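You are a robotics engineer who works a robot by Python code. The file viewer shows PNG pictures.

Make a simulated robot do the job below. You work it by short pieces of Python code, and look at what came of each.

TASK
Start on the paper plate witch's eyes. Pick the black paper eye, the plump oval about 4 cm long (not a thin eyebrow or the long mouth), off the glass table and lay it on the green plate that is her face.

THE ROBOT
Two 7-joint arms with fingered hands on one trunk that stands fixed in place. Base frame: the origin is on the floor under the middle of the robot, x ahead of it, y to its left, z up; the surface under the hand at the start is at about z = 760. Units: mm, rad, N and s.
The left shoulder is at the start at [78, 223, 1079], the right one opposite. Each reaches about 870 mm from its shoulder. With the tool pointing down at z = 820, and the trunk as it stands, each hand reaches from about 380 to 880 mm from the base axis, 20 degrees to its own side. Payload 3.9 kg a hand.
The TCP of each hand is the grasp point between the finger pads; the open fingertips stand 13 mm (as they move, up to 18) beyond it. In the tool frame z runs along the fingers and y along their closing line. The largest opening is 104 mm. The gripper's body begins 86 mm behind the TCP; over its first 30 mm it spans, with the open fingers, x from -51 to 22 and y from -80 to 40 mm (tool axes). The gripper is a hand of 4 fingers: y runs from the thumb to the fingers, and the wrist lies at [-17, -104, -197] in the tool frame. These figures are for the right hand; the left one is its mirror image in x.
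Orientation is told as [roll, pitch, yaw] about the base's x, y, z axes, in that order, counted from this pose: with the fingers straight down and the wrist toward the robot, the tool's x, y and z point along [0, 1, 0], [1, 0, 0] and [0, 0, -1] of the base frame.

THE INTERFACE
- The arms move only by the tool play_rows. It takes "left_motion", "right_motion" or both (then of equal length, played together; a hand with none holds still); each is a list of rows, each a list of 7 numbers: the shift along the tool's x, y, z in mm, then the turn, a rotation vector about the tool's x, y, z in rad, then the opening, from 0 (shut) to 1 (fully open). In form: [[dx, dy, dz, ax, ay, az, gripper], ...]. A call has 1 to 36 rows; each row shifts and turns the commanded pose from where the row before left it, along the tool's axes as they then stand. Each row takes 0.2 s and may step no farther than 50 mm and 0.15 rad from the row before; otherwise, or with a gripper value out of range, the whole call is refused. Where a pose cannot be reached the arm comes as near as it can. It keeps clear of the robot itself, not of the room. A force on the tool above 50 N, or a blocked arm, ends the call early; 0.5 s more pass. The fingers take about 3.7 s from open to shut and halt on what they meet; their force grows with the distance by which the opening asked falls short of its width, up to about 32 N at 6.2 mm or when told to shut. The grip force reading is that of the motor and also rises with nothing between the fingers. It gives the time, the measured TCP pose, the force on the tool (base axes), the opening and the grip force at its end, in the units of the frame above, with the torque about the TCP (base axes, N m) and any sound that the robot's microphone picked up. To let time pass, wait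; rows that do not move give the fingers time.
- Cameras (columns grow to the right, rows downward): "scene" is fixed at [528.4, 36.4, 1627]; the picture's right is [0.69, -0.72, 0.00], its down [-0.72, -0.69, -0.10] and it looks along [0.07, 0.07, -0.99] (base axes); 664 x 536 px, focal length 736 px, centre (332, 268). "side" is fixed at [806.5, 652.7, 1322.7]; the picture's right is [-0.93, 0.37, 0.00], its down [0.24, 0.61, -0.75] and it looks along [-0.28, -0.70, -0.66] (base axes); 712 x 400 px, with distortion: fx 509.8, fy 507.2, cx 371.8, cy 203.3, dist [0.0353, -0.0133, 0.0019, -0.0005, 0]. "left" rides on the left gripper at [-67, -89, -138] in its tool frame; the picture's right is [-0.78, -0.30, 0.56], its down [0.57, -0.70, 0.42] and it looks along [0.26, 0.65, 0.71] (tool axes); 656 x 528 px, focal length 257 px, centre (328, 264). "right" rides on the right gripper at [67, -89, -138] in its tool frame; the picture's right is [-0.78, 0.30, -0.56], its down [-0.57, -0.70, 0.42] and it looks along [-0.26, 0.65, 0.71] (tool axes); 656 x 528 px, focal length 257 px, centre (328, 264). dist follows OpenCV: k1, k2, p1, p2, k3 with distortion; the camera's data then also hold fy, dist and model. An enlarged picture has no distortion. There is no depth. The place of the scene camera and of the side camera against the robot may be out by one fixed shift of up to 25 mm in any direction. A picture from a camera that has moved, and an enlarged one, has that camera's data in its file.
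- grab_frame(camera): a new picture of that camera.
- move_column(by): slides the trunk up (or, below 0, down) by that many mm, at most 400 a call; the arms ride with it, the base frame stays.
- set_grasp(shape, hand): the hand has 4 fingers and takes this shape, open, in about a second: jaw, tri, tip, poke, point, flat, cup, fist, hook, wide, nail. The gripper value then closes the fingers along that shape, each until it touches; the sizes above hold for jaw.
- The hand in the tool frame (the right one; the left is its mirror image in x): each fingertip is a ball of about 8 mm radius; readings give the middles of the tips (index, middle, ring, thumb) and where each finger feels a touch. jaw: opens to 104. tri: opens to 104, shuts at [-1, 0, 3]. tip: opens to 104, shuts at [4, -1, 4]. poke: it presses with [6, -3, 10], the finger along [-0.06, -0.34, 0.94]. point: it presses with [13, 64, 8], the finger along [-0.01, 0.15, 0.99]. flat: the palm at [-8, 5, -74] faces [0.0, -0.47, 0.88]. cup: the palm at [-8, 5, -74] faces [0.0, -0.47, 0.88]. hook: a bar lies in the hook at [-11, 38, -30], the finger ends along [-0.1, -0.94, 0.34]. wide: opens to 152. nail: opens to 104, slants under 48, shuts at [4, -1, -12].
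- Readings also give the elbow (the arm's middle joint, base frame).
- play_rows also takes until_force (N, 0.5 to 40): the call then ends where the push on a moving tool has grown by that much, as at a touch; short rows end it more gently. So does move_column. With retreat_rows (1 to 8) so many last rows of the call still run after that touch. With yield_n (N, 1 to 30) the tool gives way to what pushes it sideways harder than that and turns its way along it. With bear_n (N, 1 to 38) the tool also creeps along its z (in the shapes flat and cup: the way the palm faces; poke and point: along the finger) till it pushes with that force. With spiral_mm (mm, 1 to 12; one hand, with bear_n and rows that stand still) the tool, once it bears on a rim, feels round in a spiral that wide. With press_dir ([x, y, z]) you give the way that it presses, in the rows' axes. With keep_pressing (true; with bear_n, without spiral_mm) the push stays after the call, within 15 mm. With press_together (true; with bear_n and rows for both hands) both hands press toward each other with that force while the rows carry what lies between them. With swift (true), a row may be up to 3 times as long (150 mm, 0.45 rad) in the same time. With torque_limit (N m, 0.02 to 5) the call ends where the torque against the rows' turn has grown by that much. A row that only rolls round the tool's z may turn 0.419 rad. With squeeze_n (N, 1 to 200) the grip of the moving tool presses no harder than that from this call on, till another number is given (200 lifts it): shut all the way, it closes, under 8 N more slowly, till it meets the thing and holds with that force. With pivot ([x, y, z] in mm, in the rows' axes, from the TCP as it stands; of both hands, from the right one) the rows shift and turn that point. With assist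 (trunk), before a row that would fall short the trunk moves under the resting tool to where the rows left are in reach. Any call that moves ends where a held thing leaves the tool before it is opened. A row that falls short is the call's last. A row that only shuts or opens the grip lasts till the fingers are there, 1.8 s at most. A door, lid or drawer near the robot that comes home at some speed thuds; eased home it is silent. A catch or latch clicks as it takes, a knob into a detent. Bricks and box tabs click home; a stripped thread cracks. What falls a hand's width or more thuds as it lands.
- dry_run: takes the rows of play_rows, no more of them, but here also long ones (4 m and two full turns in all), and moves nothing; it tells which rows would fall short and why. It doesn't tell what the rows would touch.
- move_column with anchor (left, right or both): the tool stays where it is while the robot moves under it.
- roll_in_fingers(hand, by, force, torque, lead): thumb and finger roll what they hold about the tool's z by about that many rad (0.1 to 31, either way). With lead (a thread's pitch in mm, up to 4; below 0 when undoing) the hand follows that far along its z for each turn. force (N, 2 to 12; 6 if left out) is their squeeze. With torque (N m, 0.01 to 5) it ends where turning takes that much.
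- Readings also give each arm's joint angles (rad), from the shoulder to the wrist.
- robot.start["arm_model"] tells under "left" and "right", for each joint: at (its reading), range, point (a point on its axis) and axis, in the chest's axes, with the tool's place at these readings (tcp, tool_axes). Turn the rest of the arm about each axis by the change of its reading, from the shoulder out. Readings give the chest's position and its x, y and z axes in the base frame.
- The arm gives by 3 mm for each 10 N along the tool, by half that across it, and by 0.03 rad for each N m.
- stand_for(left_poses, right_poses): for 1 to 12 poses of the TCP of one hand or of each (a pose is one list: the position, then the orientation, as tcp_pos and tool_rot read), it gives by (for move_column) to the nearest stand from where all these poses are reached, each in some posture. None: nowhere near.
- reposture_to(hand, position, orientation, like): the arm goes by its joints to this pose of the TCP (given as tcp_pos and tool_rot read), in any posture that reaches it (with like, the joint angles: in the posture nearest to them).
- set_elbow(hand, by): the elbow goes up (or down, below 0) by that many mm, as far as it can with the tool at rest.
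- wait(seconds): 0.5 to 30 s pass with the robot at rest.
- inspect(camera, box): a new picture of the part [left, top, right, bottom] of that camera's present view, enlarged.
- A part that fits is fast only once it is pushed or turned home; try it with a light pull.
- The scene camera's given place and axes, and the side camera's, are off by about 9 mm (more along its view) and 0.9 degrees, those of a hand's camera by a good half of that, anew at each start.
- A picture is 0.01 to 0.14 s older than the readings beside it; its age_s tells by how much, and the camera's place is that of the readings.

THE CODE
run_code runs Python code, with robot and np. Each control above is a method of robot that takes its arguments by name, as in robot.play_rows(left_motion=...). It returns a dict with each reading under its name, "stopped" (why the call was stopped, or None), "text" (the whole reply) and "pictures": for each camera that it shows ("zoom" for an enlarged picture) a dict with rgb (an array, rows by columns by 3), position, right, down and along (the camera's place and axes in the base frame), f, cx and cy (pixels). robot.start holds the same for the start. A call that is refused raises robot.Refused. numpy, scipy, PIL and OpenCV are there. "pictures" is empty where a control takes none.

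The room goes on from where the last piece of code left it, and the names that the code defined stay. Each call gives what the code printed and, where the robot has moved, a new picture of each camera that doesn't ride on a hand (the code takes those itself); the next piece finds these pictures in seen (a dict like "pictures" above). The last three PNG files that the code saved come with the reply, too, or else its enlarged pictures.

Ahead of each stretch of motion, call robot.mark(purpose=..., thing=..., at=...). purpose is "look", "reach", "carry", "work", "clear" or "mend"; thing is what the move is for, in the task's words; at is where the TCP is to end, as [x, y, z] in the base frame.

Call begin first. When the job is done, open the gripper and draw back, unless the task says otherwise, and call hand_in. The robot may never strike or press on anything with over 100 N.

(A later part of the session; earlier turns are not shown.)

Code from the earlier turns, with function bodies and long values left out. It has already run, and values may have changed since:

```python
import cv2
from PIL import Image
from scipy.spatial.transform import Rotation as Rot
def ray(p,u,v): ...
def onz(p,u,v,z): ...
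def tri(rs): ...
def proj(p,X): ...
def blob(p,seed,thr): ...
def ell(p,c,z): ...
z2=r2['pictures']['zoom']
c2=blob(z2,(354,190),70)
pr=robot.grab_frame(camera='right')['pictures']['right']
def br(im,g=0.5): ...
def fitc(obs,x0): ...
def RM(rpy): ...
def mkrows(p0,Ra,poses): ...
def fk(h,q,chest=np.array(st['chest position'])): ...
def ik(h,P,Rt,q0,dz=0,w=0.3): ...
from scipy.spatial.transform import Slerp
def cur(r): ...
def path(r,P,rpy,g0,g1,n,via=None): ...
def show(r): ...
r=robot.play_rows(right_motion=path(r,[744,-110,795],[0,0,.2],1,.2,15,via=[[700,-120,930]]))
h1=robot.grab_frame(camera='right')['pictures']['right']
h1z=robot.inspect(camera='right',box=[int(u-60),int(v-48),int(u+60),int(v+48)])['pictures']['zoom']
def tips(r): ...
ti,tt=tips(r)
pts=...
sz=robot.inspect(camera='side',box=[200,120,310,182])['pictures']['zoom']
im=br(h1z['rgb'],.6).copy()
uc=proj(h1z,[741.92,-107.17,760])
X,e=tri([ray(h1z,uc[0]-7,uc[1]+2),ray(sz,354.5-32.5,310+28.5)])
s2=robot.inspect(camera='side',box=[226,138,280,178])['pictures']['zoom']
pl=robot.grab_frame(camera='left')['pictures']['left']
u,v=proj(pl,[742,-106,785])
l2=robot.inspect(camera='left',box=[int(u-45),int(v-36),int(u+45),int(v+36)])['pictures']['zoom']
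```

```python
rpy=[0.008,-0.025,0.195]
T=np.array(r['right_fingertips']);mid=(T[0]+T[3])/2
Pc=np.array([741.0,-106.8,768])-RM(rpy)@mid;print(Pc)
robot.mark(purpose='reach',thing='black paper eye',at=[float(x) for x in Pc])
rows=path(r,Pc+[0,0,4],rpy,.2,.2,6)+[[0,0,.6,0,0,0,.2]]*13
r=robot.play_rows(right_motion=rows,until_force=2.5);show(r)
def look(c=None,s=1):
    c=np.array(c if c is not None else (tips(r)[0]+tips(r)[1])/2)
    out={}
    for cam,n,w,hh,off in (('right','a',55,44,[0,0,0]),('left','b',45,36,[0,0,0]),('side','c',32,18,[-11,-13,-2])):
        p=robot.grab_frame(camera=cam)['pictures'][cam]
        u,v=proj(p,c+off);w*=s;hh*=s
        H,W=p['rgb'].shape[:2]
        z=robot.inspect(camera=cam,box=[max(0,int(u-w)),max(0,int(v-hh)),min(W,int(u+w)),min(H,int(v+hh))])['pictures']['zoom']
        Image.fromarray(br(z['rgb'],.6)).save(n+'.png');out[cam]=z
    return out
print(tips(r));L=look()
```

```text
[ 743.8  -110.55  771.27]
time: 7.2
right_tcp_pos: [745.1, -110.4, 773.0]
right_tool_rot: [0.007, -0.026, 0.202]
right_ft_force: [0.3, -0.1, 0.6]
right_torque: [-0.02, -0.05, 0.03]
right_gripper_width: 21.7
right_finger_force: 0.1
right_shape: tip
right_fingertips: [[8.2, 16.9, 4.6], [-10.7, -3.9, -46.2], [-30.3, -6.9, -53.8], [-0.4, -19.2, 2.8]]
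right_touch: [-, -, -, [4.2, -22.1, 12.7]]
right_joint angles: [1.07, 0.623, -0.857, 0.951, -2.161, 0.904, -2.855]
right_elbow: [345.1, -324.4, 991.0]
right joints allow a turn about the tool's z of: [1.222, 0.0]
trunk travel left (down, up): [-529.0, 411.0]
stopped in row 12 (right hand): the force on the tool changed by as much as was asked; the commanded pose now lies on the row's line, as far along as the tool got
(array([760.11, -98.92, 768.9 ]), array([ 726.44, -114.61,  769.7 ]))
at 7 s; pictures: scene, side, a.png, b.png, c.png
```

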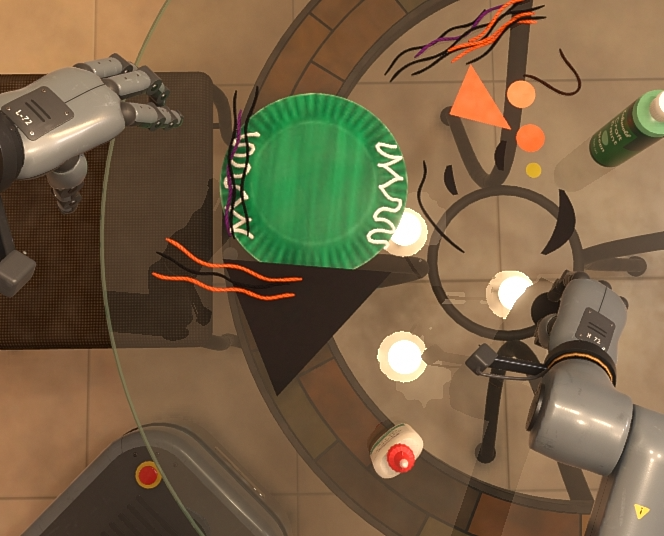

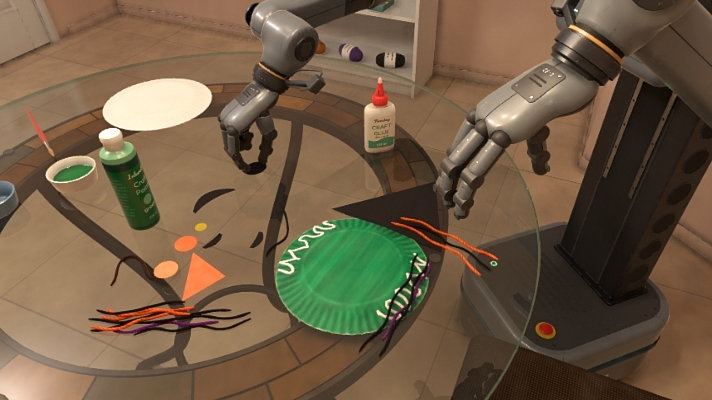

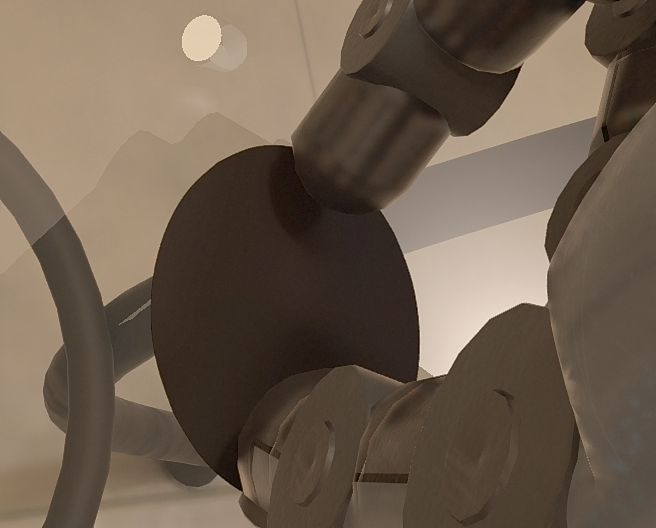

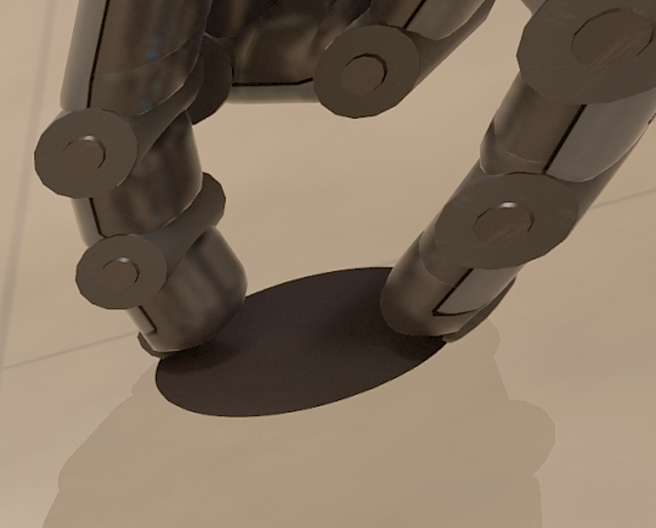

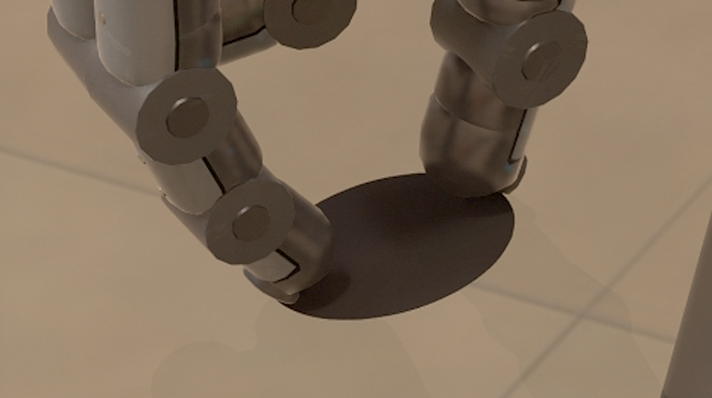

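```python
robot.mark(purpose='reach',thing='black paper eye',at=[745,-110,771])
r=robot.play_rows(right_motion=[[0,0,0,0,0,0,.2]]*4,bear_n=6,keep_pressing=True);show(r)
print(tips(r));L=look()
```

```text
time: 8.3
right_tcp_pos: [744.8, -110.5, 773.3]
right_tool_rot: [0.009, -0.026, 0.202]
right_ft_force: [-0.2, -1.1, 6.7]
right_mean force: [-0.35, -0.45, 4.5]
right_still pressing with: 6
right_torque: [0.02, 0.12, 0.0]
right_gripper_width: 19.3
right_finger_force: 0.0
right_shape: tip
right_fingertips: [[8.2, 16.9, 4.6], [-10.7, -3.9, -46.2], [-30.3, -6.9, -53.8], [-0.4, -19.2, 2.8]]
right_touch: [-, -, -, [4.4, -22.6, 13.6]]
right_joint angles: [1.07, 0.621, -0.857, 0.948, -2.159, 0.902, -2.857]
right_elbow: [345.1, -324.4, 991.0]
right joints allow a turn about the tool's z of: [1.222, 0.0]
trunk travel left (down, up): [-529.0, 411.0]
(array([759.81, -99.01, 769.21]), array([ 726.14, -114.7 ,  770.  ]))
at 8 s; pictures: scene, side, a.png, b.png, c.png
```

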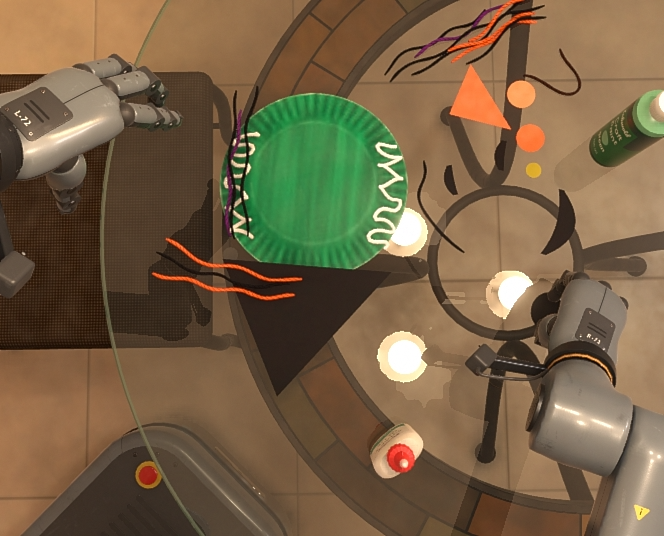

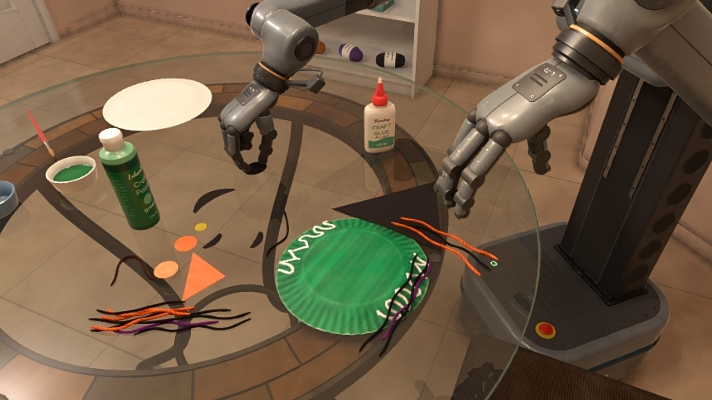

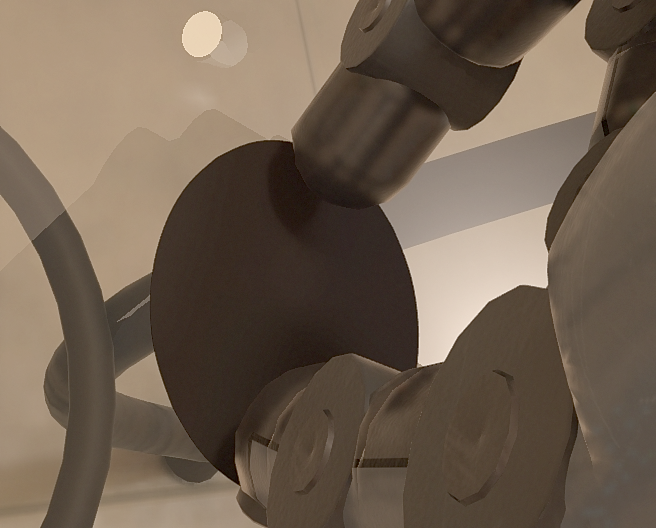

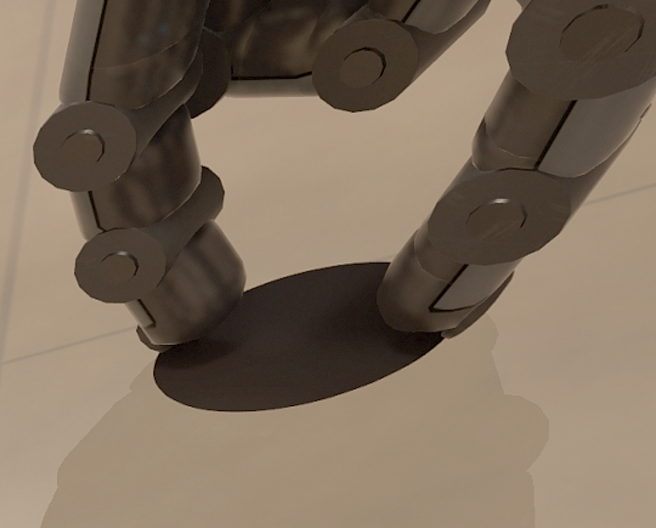

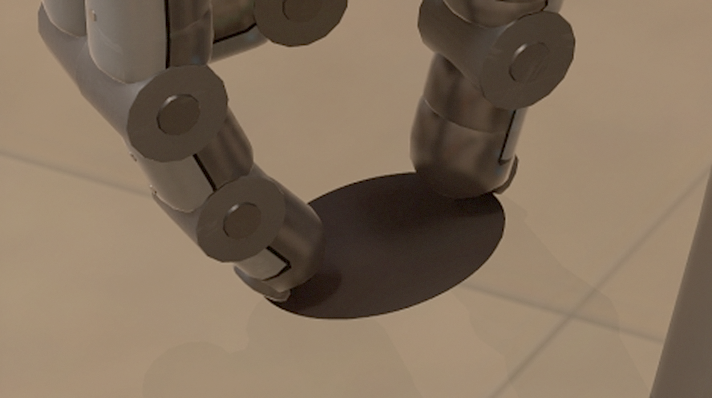

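```python
r=robot.play_rows(right_motion=[[0,0,.2,.013,0,0,.2]]*2+[[0,0,0,0,0,0,.2]]*2,bear_n=6,keep_pressing=True);show(r)
print(tips(r));L=look()
```

```text
time: 9.6
right_tcp_pos: [743.5, -108.9, 773.1]
right_tool_rot: [0.008, -0.005, 0.198]
right_ft_force: [1.1, 0.7, 6.3]
right_mean force: [0.35, 0.11, 3.8]
right_still pressing with: 6
right_torque: [0.01, 0.06, 0.02]
right_gripper_width: 18.3
right_finger_force: 0.1
right_shape: tip
right_fingertips: [[7.7, 14.7, 4.0], [-10.7, -3.9, -46.2], [-30.3, -6.9, -53.8], [0.5, -17.0, 2.6]]
right_touch: [-, -, -, [4.4, -20.1, 12.7]]
right_joint angles: [1.082, 0.606, -0.86, 0.92, -2.154, 0.92, -2.864]
right_elbow: [348.7, -317.4, 994.5]
right joints allow a turn about the tool's z of: [1.222, 0.0]
trunk travel left (down, up): [-529.0, 411.0]
(array([756.41, -98.42, 769.24]), array([ 726.74, -111.73,  770.42]))
at 10 s; pictures: scene, side, a.png, b.png, c.png
```

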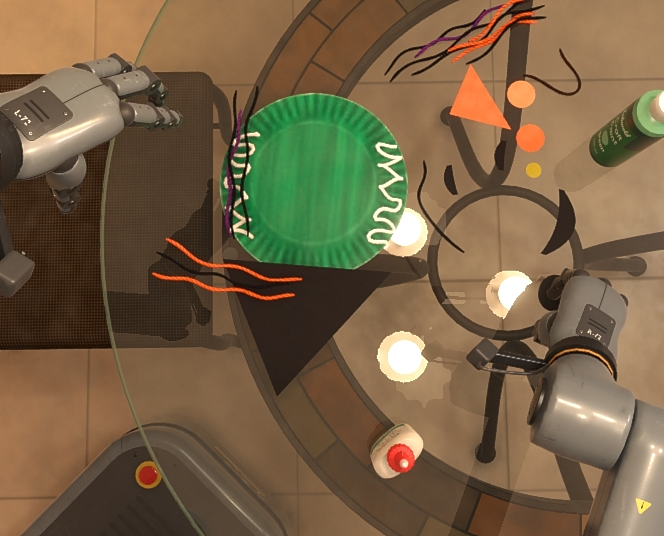

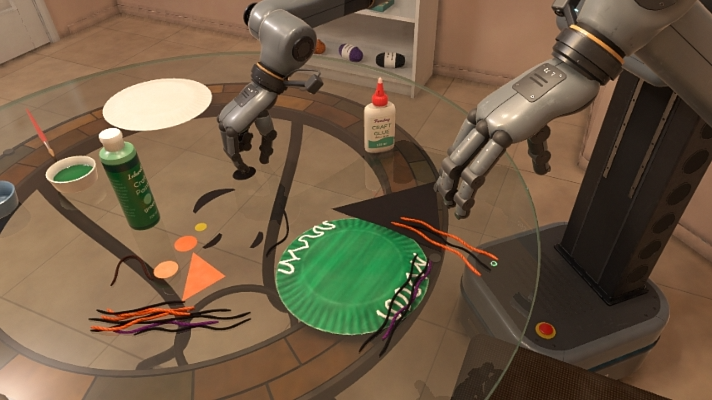

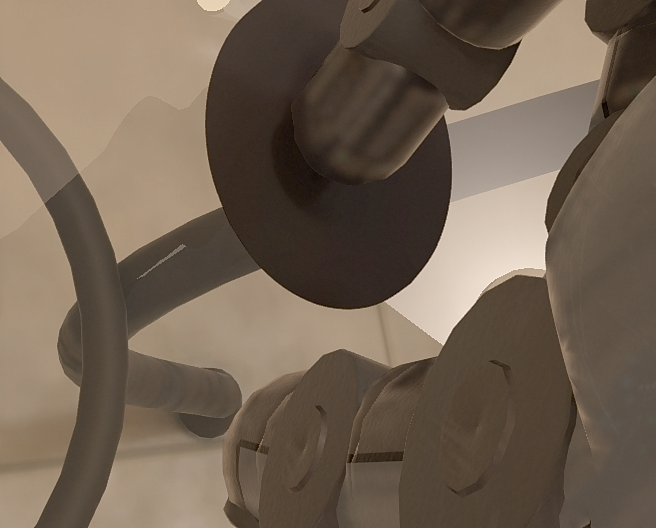

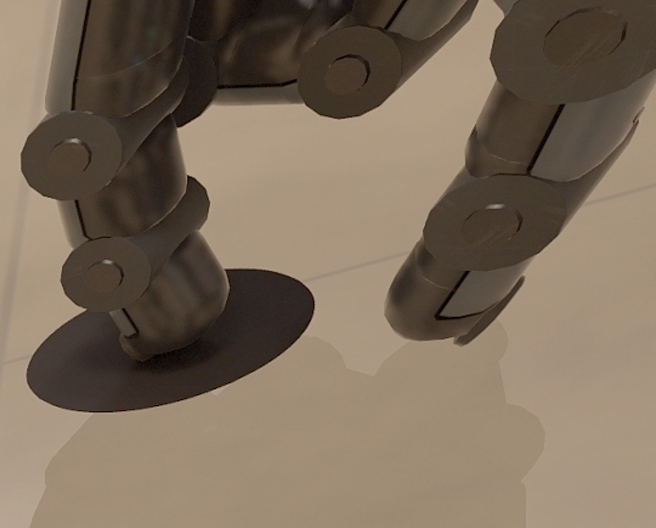

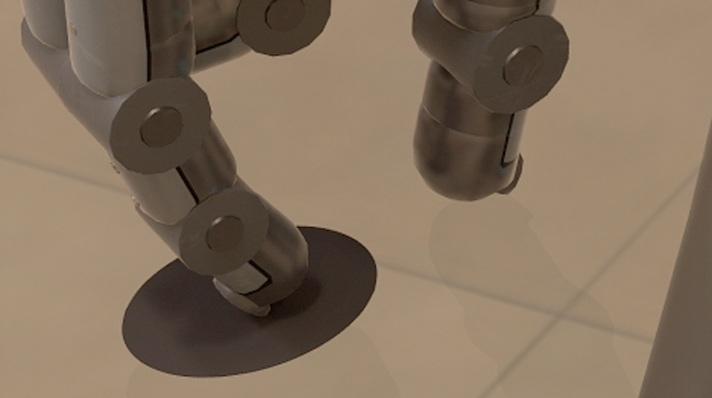

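```python
L=look([757,-100,762],1.2)
print(r['right_touch'])
for k in L: print(k,L[k]['f'],L[k]['position'])
```

```text
[None, None, None, [4.4, -20.1, 12.7]]
right 1275.3 [644.8 -62.  912.3]
left 1558.7 [ 439.9  230.  1108.2]
side 4694.5 [ 806.5  652.7 1322.7]
at 10 s; pictures: a.png, b.png, c.png
```

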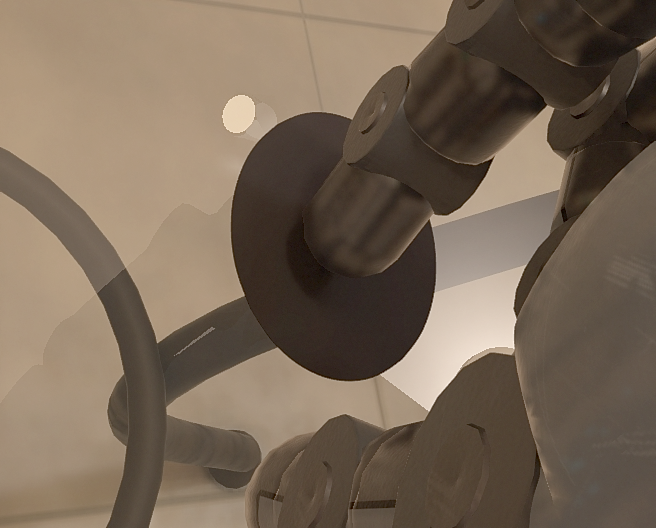

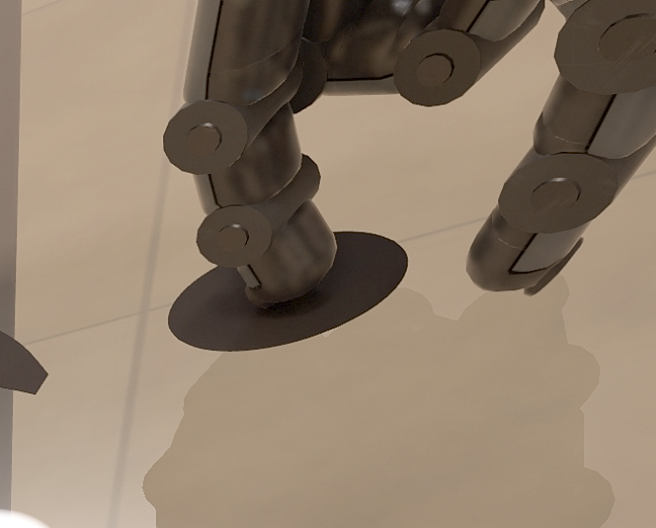

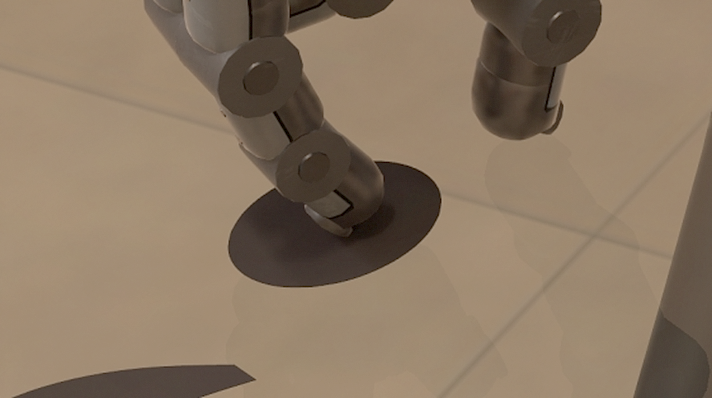

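```python
pts=[(320,112),(350,119),(280,124),(250,155),(231,223),(245,297),(277,347),(310,372),(350,381),(385,373),(420,337),(436,265)]
E=ell(L['right'],[(u-6,v+2) for u,v in pts],760);print(E)
C=np.array([*E[0],760])
P=C-RM([0,0,.2])@np.array([4,-1,0])+[0,0,26]
print(P,robot.dry_run(right_motion=mkrows(*cur(r),[(P,RM([0,0,.2]),.2),(P-[0,0,32],RM([0,0,.2]),.2)]))['text'])
robot.mark(purpose='mend',thing='black paper eye',at=[float(x) for x in P])
p0=cur(r)[0]
r=robot.play_rows(right_motion=path(r,P,[0,0,.2],.2,.2,6,via=[p0+[0,0,16]]))
r=robot.set_grasp(shape='nail',hand='right')
rows=path(r,P-[0,0,10],[0,0,.2],1,.42,11)
r=robot.play_rows(right_motion=rows);show(r)
print(tips(r));L=look(C+[0,0,14],1.5)
```

```text
((762.108642578125, -98.93394470214844), (36.52925109863281, 43.817466735839844), 116.89456939697266)
[ 763.88 -102.66  786.  ] every row is in reach
right fingertips at the last pose, as now bent (base frame): [[781.0, -93.0, 745.0], [762.0, -116.0, 796.0], [763.0, -135.0, 804.0], [742.0, -109.0, 746.0]]
time: 16.7
right_tcp_pos: [764.5, -102.3, 776.9]
right_tool_rot: [-0.002, 0.005, 0.202]
right_ft_force: [-0.4, 0.2, -0.2]
right_torque: [-0.01, -0.01, -0.01]
right_gripper_width: 43.8
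right_finger_force: 0.0
right_shape: nail
right_fingertips: [[10.3, 28.5, -11.9], [-11.2, -3.4, -45.7], [-30.3, -6.9, -53.8], [1.0, -30.0, -13.2]]
right_joint angles: [1.148, 0.525, -0.855, 0.754, -2.128, 0.904, -2.95]
right_elbow: [357.9, -290.7, 1004.6]
right joints allow a turn about the tool's z of: [1.047, 0.0]
trunk travel left (down, up): [-529.0, 411.0]
(array([790.41, -86.46, 788.64]), array([ 734.97, -107.3 ,  790.25]))
at 17 s; pictures: scene, side, a.png, b.png, c.png
```

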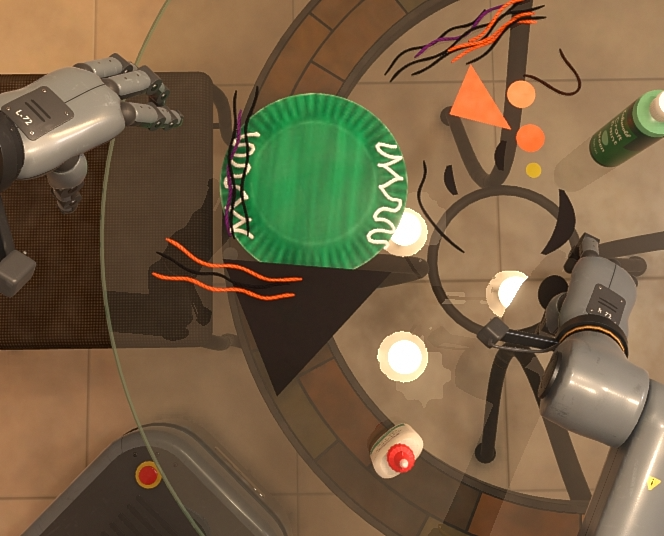

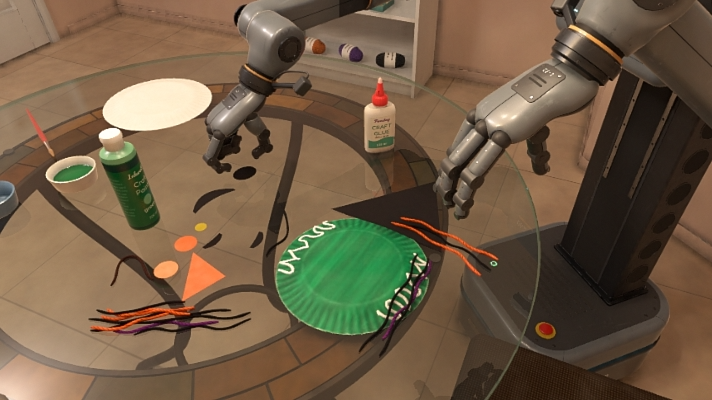

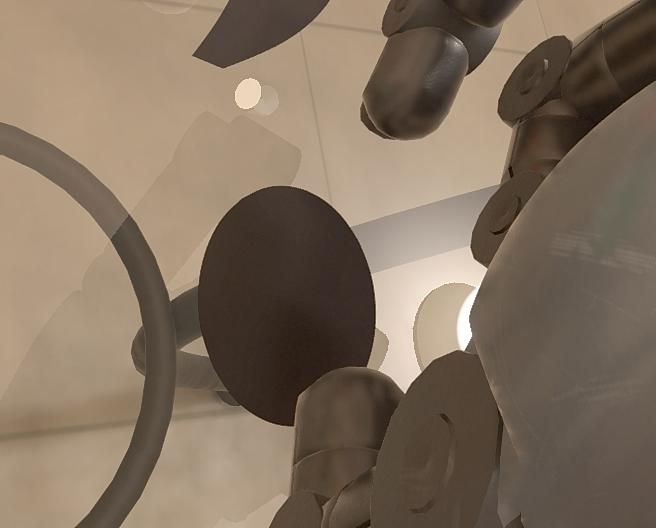

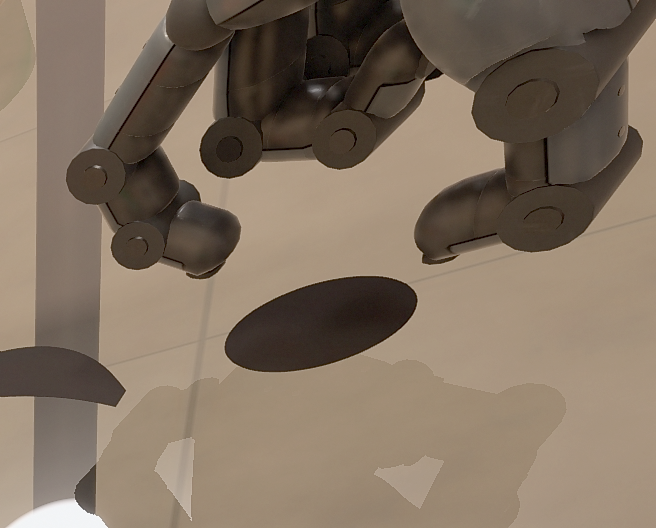

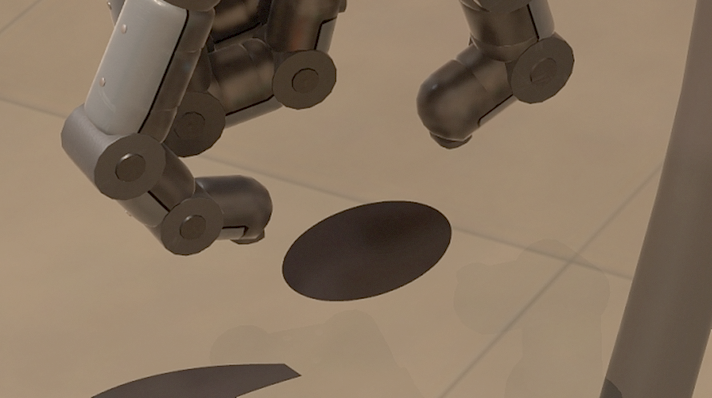

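```python
cc=blob(L['right'],(285,290),255) if False else None
pts=[(281,186),(320,198),(352,232),(371,277),(375,312),(370,355),(285,425),(245,408),(215,368),(199,300),(210,238),(240,201)]
print(ell(L['right'],[(u-5,v+1.5) for u,v in pts],760))
ti,tt=tips(r)
for k in L: print(k,proj(L[k],ti),proj(L[k],tt))
# nails relative to the ball middles
def rel(t,balls,nails):
    rs=[]
    for k in balls:
        o=proj(L[k],t)-np.array(balls[k]);rs.append(ray(L[k],*(np.array(nails[k])+o)))
    X,e=tri(rs);return X,X-t,e
print(rel(ti,{'right':(405,98),'left':(211,238),'side':(243,205)},{'right':(371,128),'left':(208,276),'side':(258,240)}))
print(rel(tt,{'left':(445,227),'side':(446,109)},{'left':(428,263),'side':(443,146)}))
ims=[]
for cam,off in(('left',[0,0,0]),('side',[-11,-13,-2])):
    p=robot.grab_frame(camera=cam)['pictures'][cam];row=[]
    for t in (ti,tt):
        u,v=proj(p,t+off)
        z=robot.inspect(camera=cam,box=[int(u-14),int(v-10),int(u+14),int(v+10)])['pictures']['zoom']
        row.append(cv2.resize(br(z['rgb'],.5),(560,400)))
    ims.append(np.hstack(row))
Image.fromarray(np.vstack(ims)).save('a.png')
```

```text
((760.2025756835938, -99.97515869140625), (36.307281494140625, 43.4542121887207), 118.73783874511719)
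right [398.78  84.  ] [343.02 410.41]
left [206.54 231.32] [464.74 204.64]
side [194.08 247.54] [410.98 141.41]
(array([789.46, -86.51, 777.68]), array([ -0.95,  -0.05, -10.96]), [np.float64(0.6599145160266614), np.float64(0.8616270117801101), np.float64(0.41807898424819806)])
(array([ 737.43, -107.25,  779.96]), array([  2.47,   0.05, -10.29]), [np.float64(0.07603838670980195), np.float64(0.07603838670994682)])
at 17 s; pictures: a.png
```

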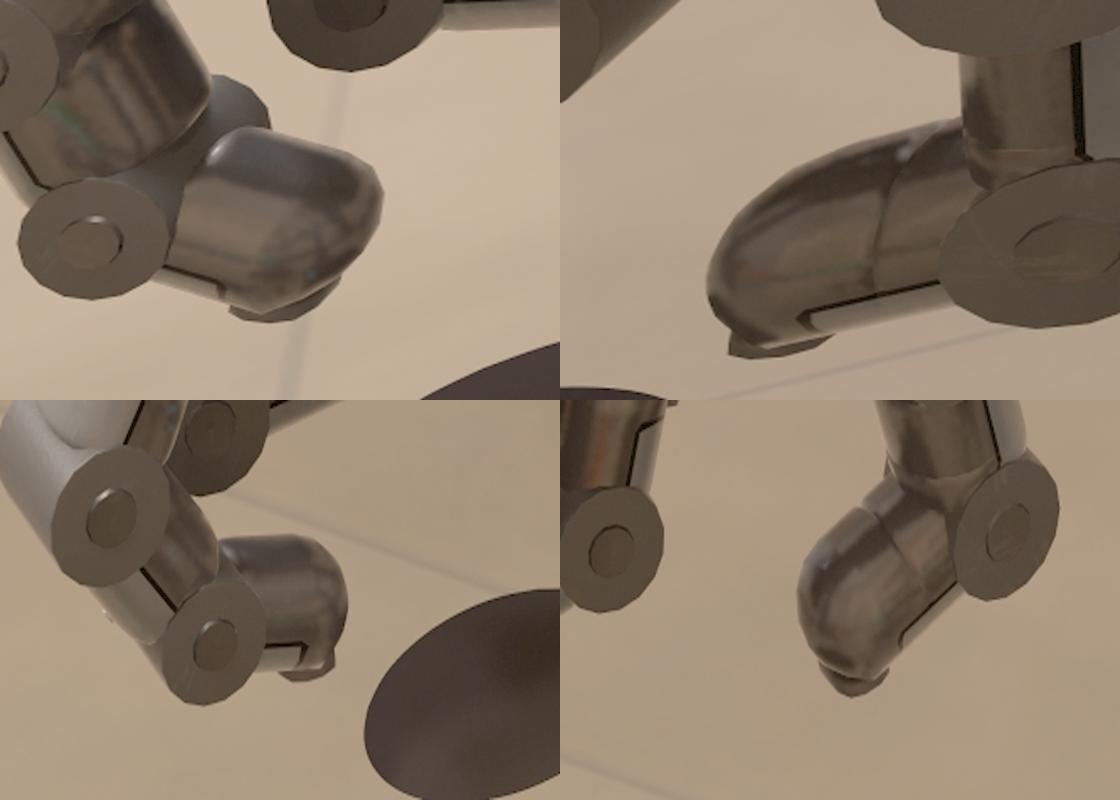

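```python
cs=blob(L['side'],(366,250),70);Es=ell(L['side'],cs,758);print(Es,np.array(Es[0])-np.array(ell(z2,c2,758)[0])+[741.3,-106.7])
p0=cur(r)[0];P=p0+[-2.3,-2.3,-14.5]
robot.mark(purpose='reach',thing='black paper eye',at=[float(P[0]),float(P[1]),758.])
rows=path(r,P,[0,0,.2],.42,.42,5)+[[0,0,.6,0,0,0,.42]]*13
r=robot.play_rows(right_motion=rows,until_force=2.5);show(r)
print(tips(r));L=look(C+[0,0,6],1.3)
```

```text
((750.0203857421875, -112.29332733154297), (36.162776947021484, 43.4566764831543), 115.62218475341797) [761.45 -99.3 ]
time: 20.8
right_tcp_pos: [761.7, -104.7, 756.0]
right_tool_rot: [-0.005, -0.001, 0.196]
right_ft_force: [1.0, -0.2, 4.0]
right_torque: [0.09, -0.04, -0.01]
right_gripper_width: 43.8
right_finger_force: 0.0
right_shape: nail
right_fingertips: [[10.3, 27.3, -12.4], [-11.2, -3.4, -45.7], [-30.3, -6.9, -53.8], [1.0, -30.0, -13.2]]
right_touch: [[14.4, 24.4, -2.8], -, -, -]
right_joint angles: [1.122, 0.518, -0.871, 0.747, -2.14, 0.864, -2.939]
right_elbow: [355.8, -288.7, 997.7]
right joints allow a turn about the tool's z of: [1.047, 0.0]
trunk travel left (down, up): [-529.0, 411.0]
(array([786.45, -89.22, 768.38]), array([ 732.05, -109.5 ,  769.16]))
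at 21 s; pictures: scene, side, a.png, b.png, c.png
```

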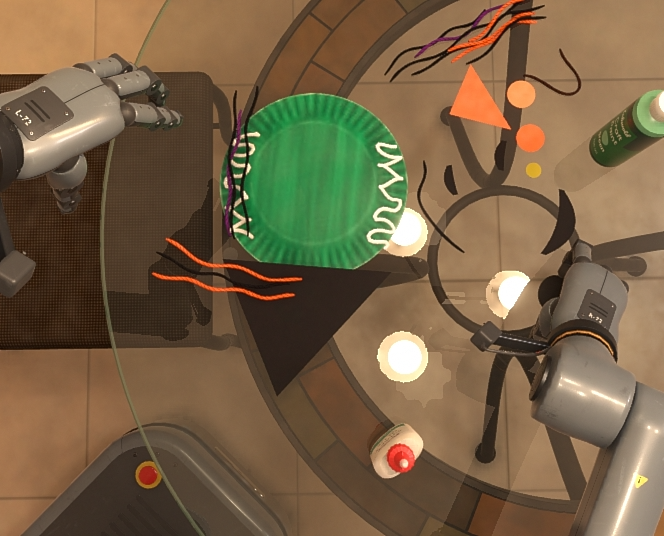

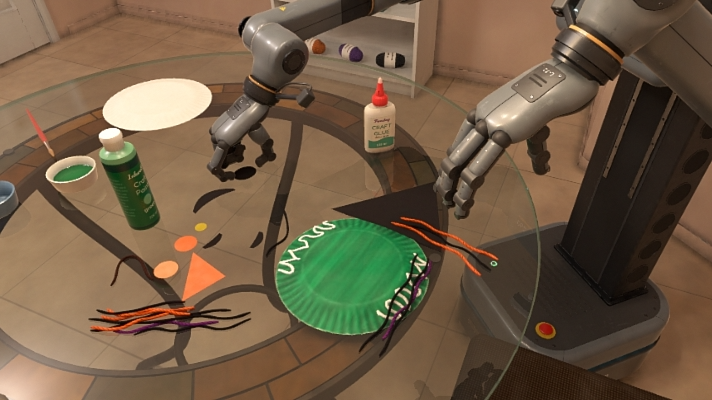

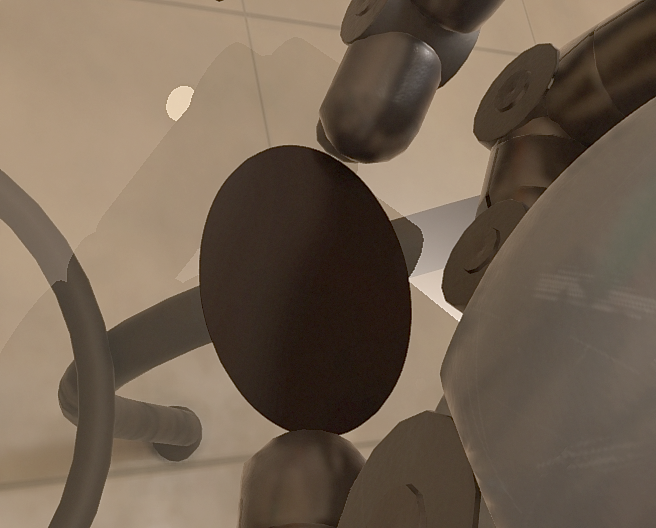

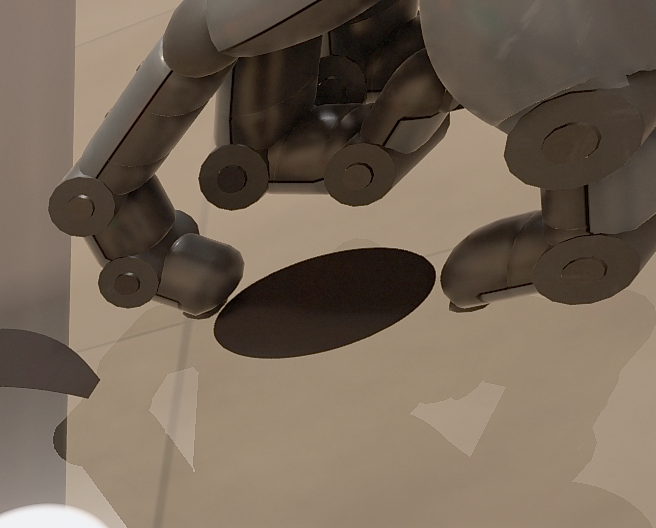

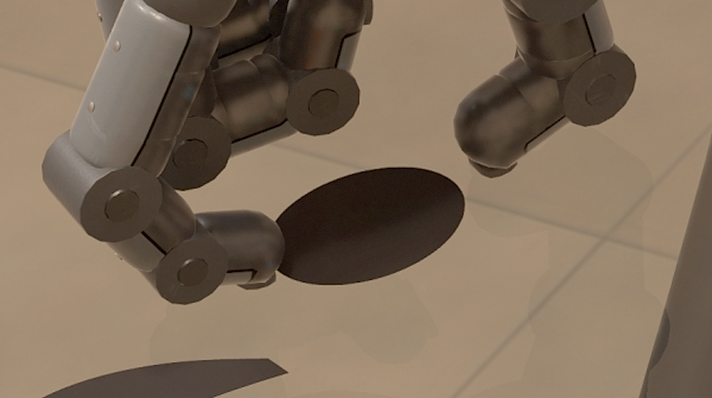

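```python
PT={'right':[(291,145),(330,155),(370,187),(400,243),(411,310),(400,375),(365,422),(270,420),(232,380),(205,322),(200,270),(212,200),(245,161)],
'left':[(214,330),(230,350),(265,358),(320,350),(380,325),(420,297),(436,271),(420,252),(385,247),(330,255),(270,275),(232,300)],
'side':[(465,203),(450,178),(410,167),(360,171),(315,188),(285,212),(290,276),(330,285),(380,279),(430,256),(457,228)]}
Cp=np.array([761.3,-99.4,760.]);cal={}
for k in PT:
    z=758 if k=='side' else (754 if k=='left' else 760)
    E=ell(L[k],PT[k],z);print(k,E);cal[k]=Cp-np.array([*E[0],z])
def cray(k,u,v):
    o,d=ray(L[k],u,v);return o+cal[k],d
def T3(d): return tri([cray(k,*v) for k,v in d.items()])
print('index ball',T3({'right':(366,117),'left':(210,274),'side':(251,246)}))
print('index nail',T3({'right':(329,150),'left':(207,317),'side':(268,286)}))
print('thumb ball',T3({'right':(303,492),'left':(477,268),'side':(489,131)}))
print('thumb nail',T3({'left':(452,310),'side':(486,176)}))
print(cal)
```

```text
right ((762.4266967773438, -99.69163513183594), (36.948875427246094, 44.13861846923828), 116.07292175292969)
left ((765.61376953125, -100.46318817138672), (35.24772644042969, 42.39775848388672), 128.7566375732422)
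side ((749.5472412109375, -111.83727264404297), (36.83152770996094, 43.237701416015625), 121.10710144042969)
index ball (array([785.61, -90.48, 768.11]), [np.float64(0.6429244736267135), np.float64(0.8177409968152467), np.float64(0.3312366604789297)])
index nail (array([784.59, -90.54, 757.03]), [np.float64(0.4435770839118015), np.float64(0.3325473437874), np.float64(0.34398776672877635)])
thumb ball (array([ 731.64, -110.34,  768.26]), [np.float64(0.6072710638709151), np.float64(0.6594965812044835), np.float64(0.5258629448730798)])
thumb nail (array([ 734.23, -107.99,  758.65]), [np.float64(0.5194216363893142), np.float64(0.5194216363893155)])
{'right': array([-1.13,  0.29,  0.  ]), 'left': array([-4.31,  1.06,  6.  ]), 'side': array([11.75, 12.44,  2.  ])}
at 21 s; pictures: none, as the robot has not moved
```

```python
r=robot.play_rows(right_motion=[[0,.4,.3,-.012,0,0,.42]]*2+[[0,0,0,0,0,0,.42]]*3,bear_n=3.5,keep_pressing=True);show(r)
print(tips(r));L=look(C+[0,0,6],1.3)
```

```text
time: 22.3
right_tcp_pos: [762.2, -104.2, 756.3]
right_tool_rot: [-0.001, -0.021, 0.197]
right_ft_force: [-0.1, -0.3, 3.6]
right_mean force: [-0.47, -0.06, 3.72]
right_still pressing with: 3.5
right_torque: [0.01, 0.08, -0.06]
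right_gripper_width: 43.3
right_finger_force: 0.0
right_shape: nail
right_fingertips: [[10.3, 28.7, -11.3], [-11.2, -3.4, -45.7], [-30.3, -6.9, -53.8], [0.2, -29.4, -12.7]]
right_touch: [[14.6, 24.2, -2.4], -, -, [5.0, -26.5, -4.4]]
right_joint angles: [1.112, 0.529, -0.873, 0.771, -2.147, 0.845, -2.922]
right_elbow: [355.4, -294.6, 994.4]
right joints allow a turn about the tool's z of: [1.047, 0.0]
trunk travel left (down, up): [-529.0, 411.0]
(array([788.09, -88.52, 768.19]), array([ 733.07, -109.8 ,  768.38]))
at 22 s; pictures: scene, side, a.png, b.png, c.png
```

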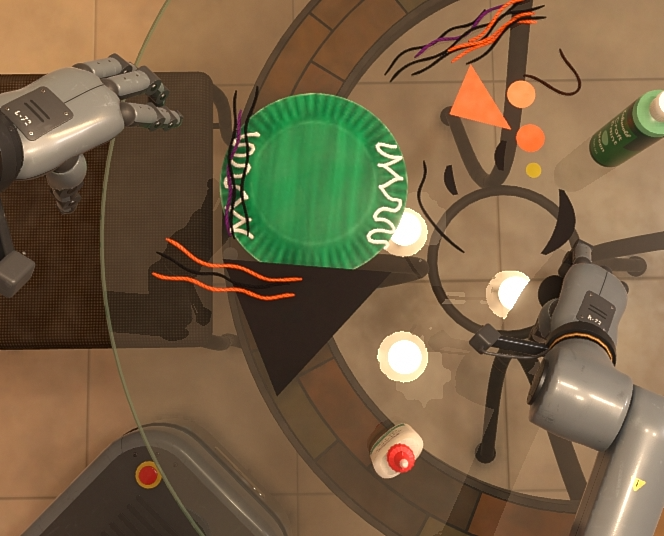

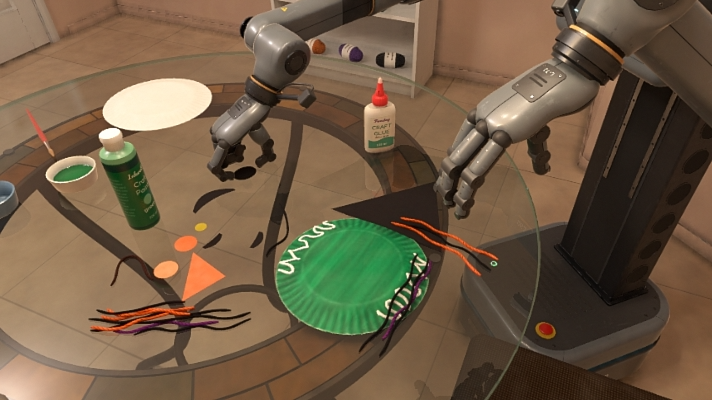

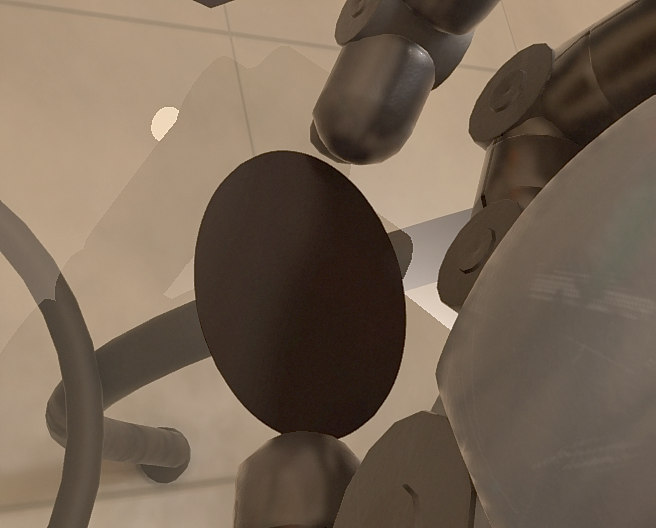

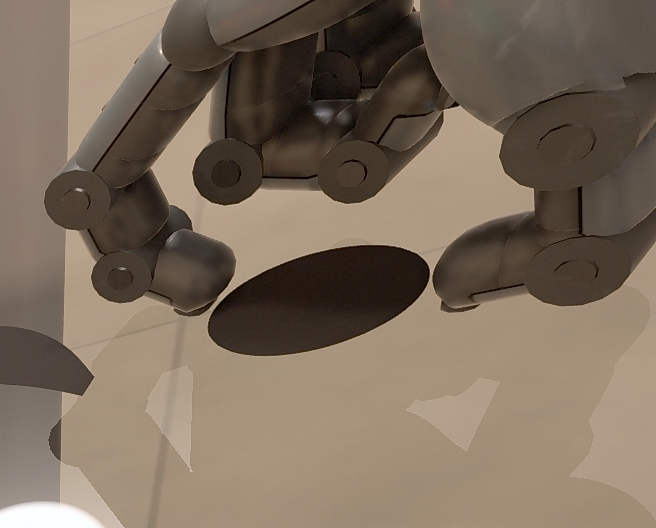

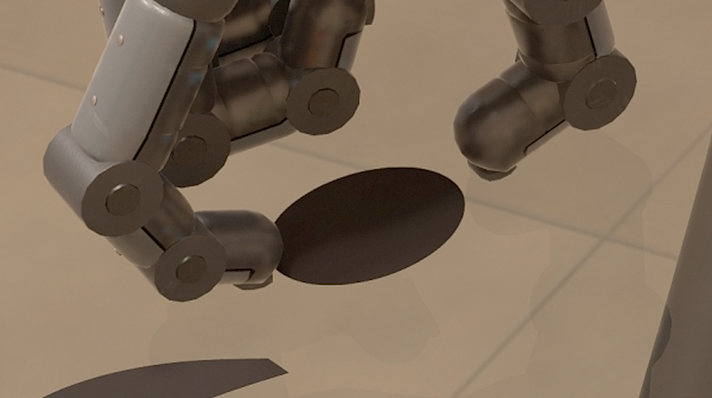

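```python
r=robot.play_rows(right_motion=[[0,0,0,0,0,0,g] for g in (.385,.35,.315,.28,.245,.245)],bear_n=3,squeeze_n=4);show(r)
print(tips(r));L=look(C+[0,0,6],1.3)
```

```text
time: 25.2
right_tcp_pos: [760.7, -103.9, 756.0]
right_tool_rot: [-0.004, -0.022, 0.197]
right_ft_force: [-0.1, 0.7, 3.0]
right_mean force: [-0.47, 0.05, 2.48]
right_torque: [0.03, 0.0, -0.03]
right_gripper_width: 27.0
right_finger_force: 0.1
right_shape: nail
right_fingertips: [[8.5, 20.0, -11.6], [-11.2, -3.8, -46.0], [-30.3, -6.9, -53.8], [0.1, -22.4, -13.2]]
right_touch: [-, -, -, [2.2, -19.9, -4.4]]
right_joint angles: [1.11, 0.532, -0.876, 0.777, -2.149, 0.846, -2.918]
right_elbow: [355.4, -294.6, 994.4]
right joints allow a turn about the tool's z of: [1.047, 0.0]
trunk travel left (down, up): [-529.0, 411.0]
stopped in row 6 (right hand): the held thing left the tool; the commanded pose is now the measured one
(array([778.39, -91.66, 768.  ]), array([ 738.42, -108.19,  768.7 ]))
at 25 s; pictures: scene, side, a.png, b.png, c.png
```

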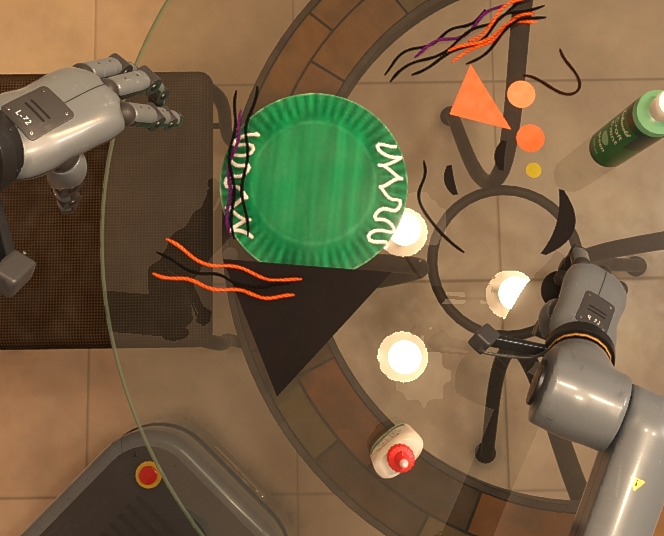

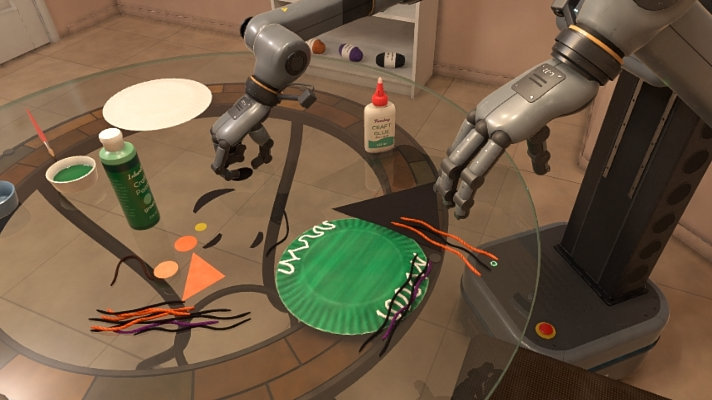

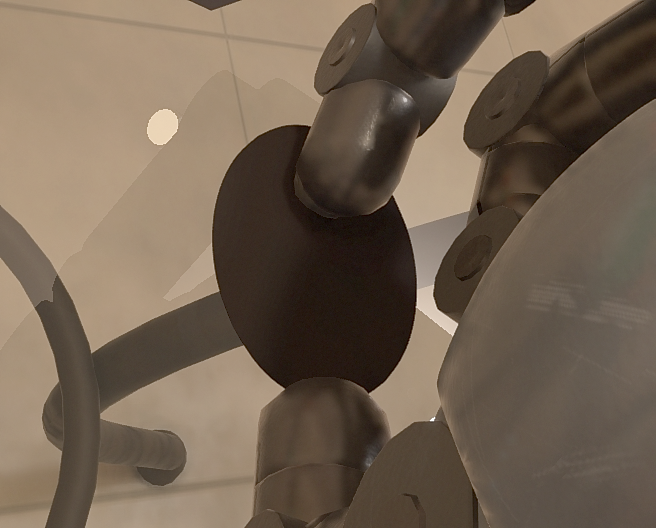

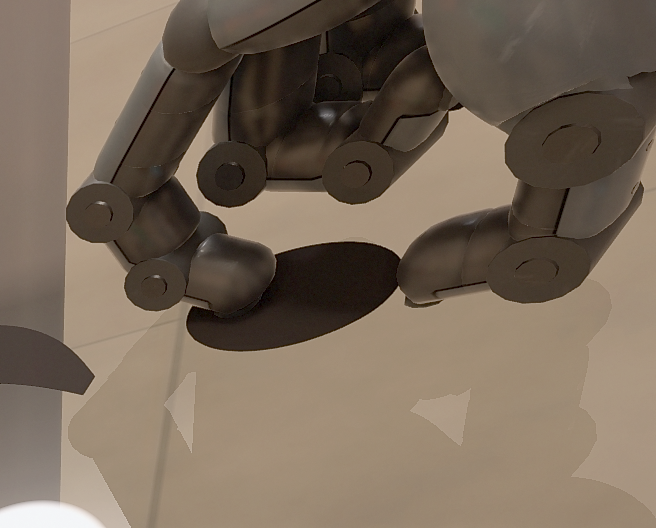

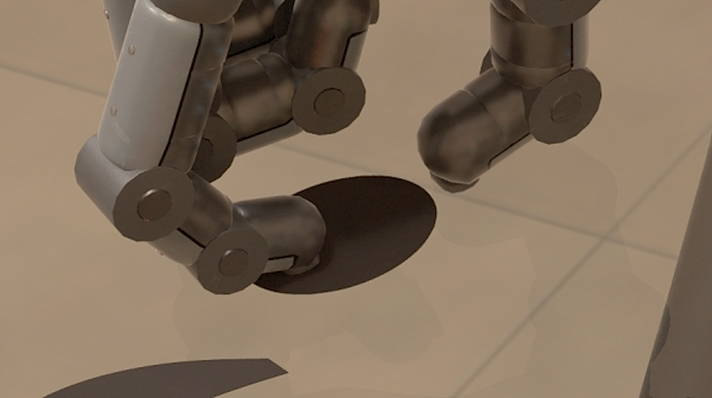

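```python
PT={'right':[(300,125),(265,133),(230,165),(212,240),(220,300),(245,350),(280,385),(375,388),(405,345),(416,290),(410,235),(395,200)],
'side':[(437,212),(420,186),(380,175),(335,179),(300,192),(265,288),(305,294),(355,287),(400,267),(428,238)]}
for k in PT:
    z=758 if k=='side' else 760
    E=ell(L[k],PT[k],z);print(k,E,np.array([*E[0],z])+cal[k])
g=robot.grab_frame(camera='right');print(g.keys(),g['text'])
ti,tt=tips(r)
ims=[]
for cam,off in(('left',[4,-1,-6]),('side',[-11.7,-12.4,-2]),('right',[0,0,0])):
    p=robot.grab_frame(camera=cam)['pictures'][cam];row=[]
    for t in (ti,tt):
        u,v=proj(p,t+off+[0,0,-5]);s=1.6 if cam=='right' else 1
        z=robot.inspect(camera=cam,box=[int(u-14*s),int(v-10*s),int(u+14*s),int(v+10*s)])['pictures']['zoom']
        row.append(cv2.resize(np.clip(br(z['rgb'],.6)*1.6,0,255).astype(np.uint8),(560,400)))
    ims.append(np.hstack(row))
Image.fromarray(np.vstack(ims)).save('a.png')
```

```text
right ((767.2777709960938, -98.79059600830078), (36.68185806274414, 43.81367874145508), 113.16094207763672) [766.15 -98.5  760.  ]
side ((755.5707397460938, -110.84481048583984), (36.50392532348633, 43.285308837890625), 122.24150848388672) [767.32 -98.41 760.  ]
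dict_keys(['stopped', 'text', 'taken', 'pictures']) taken
at 25 s; pictures: a.png
```

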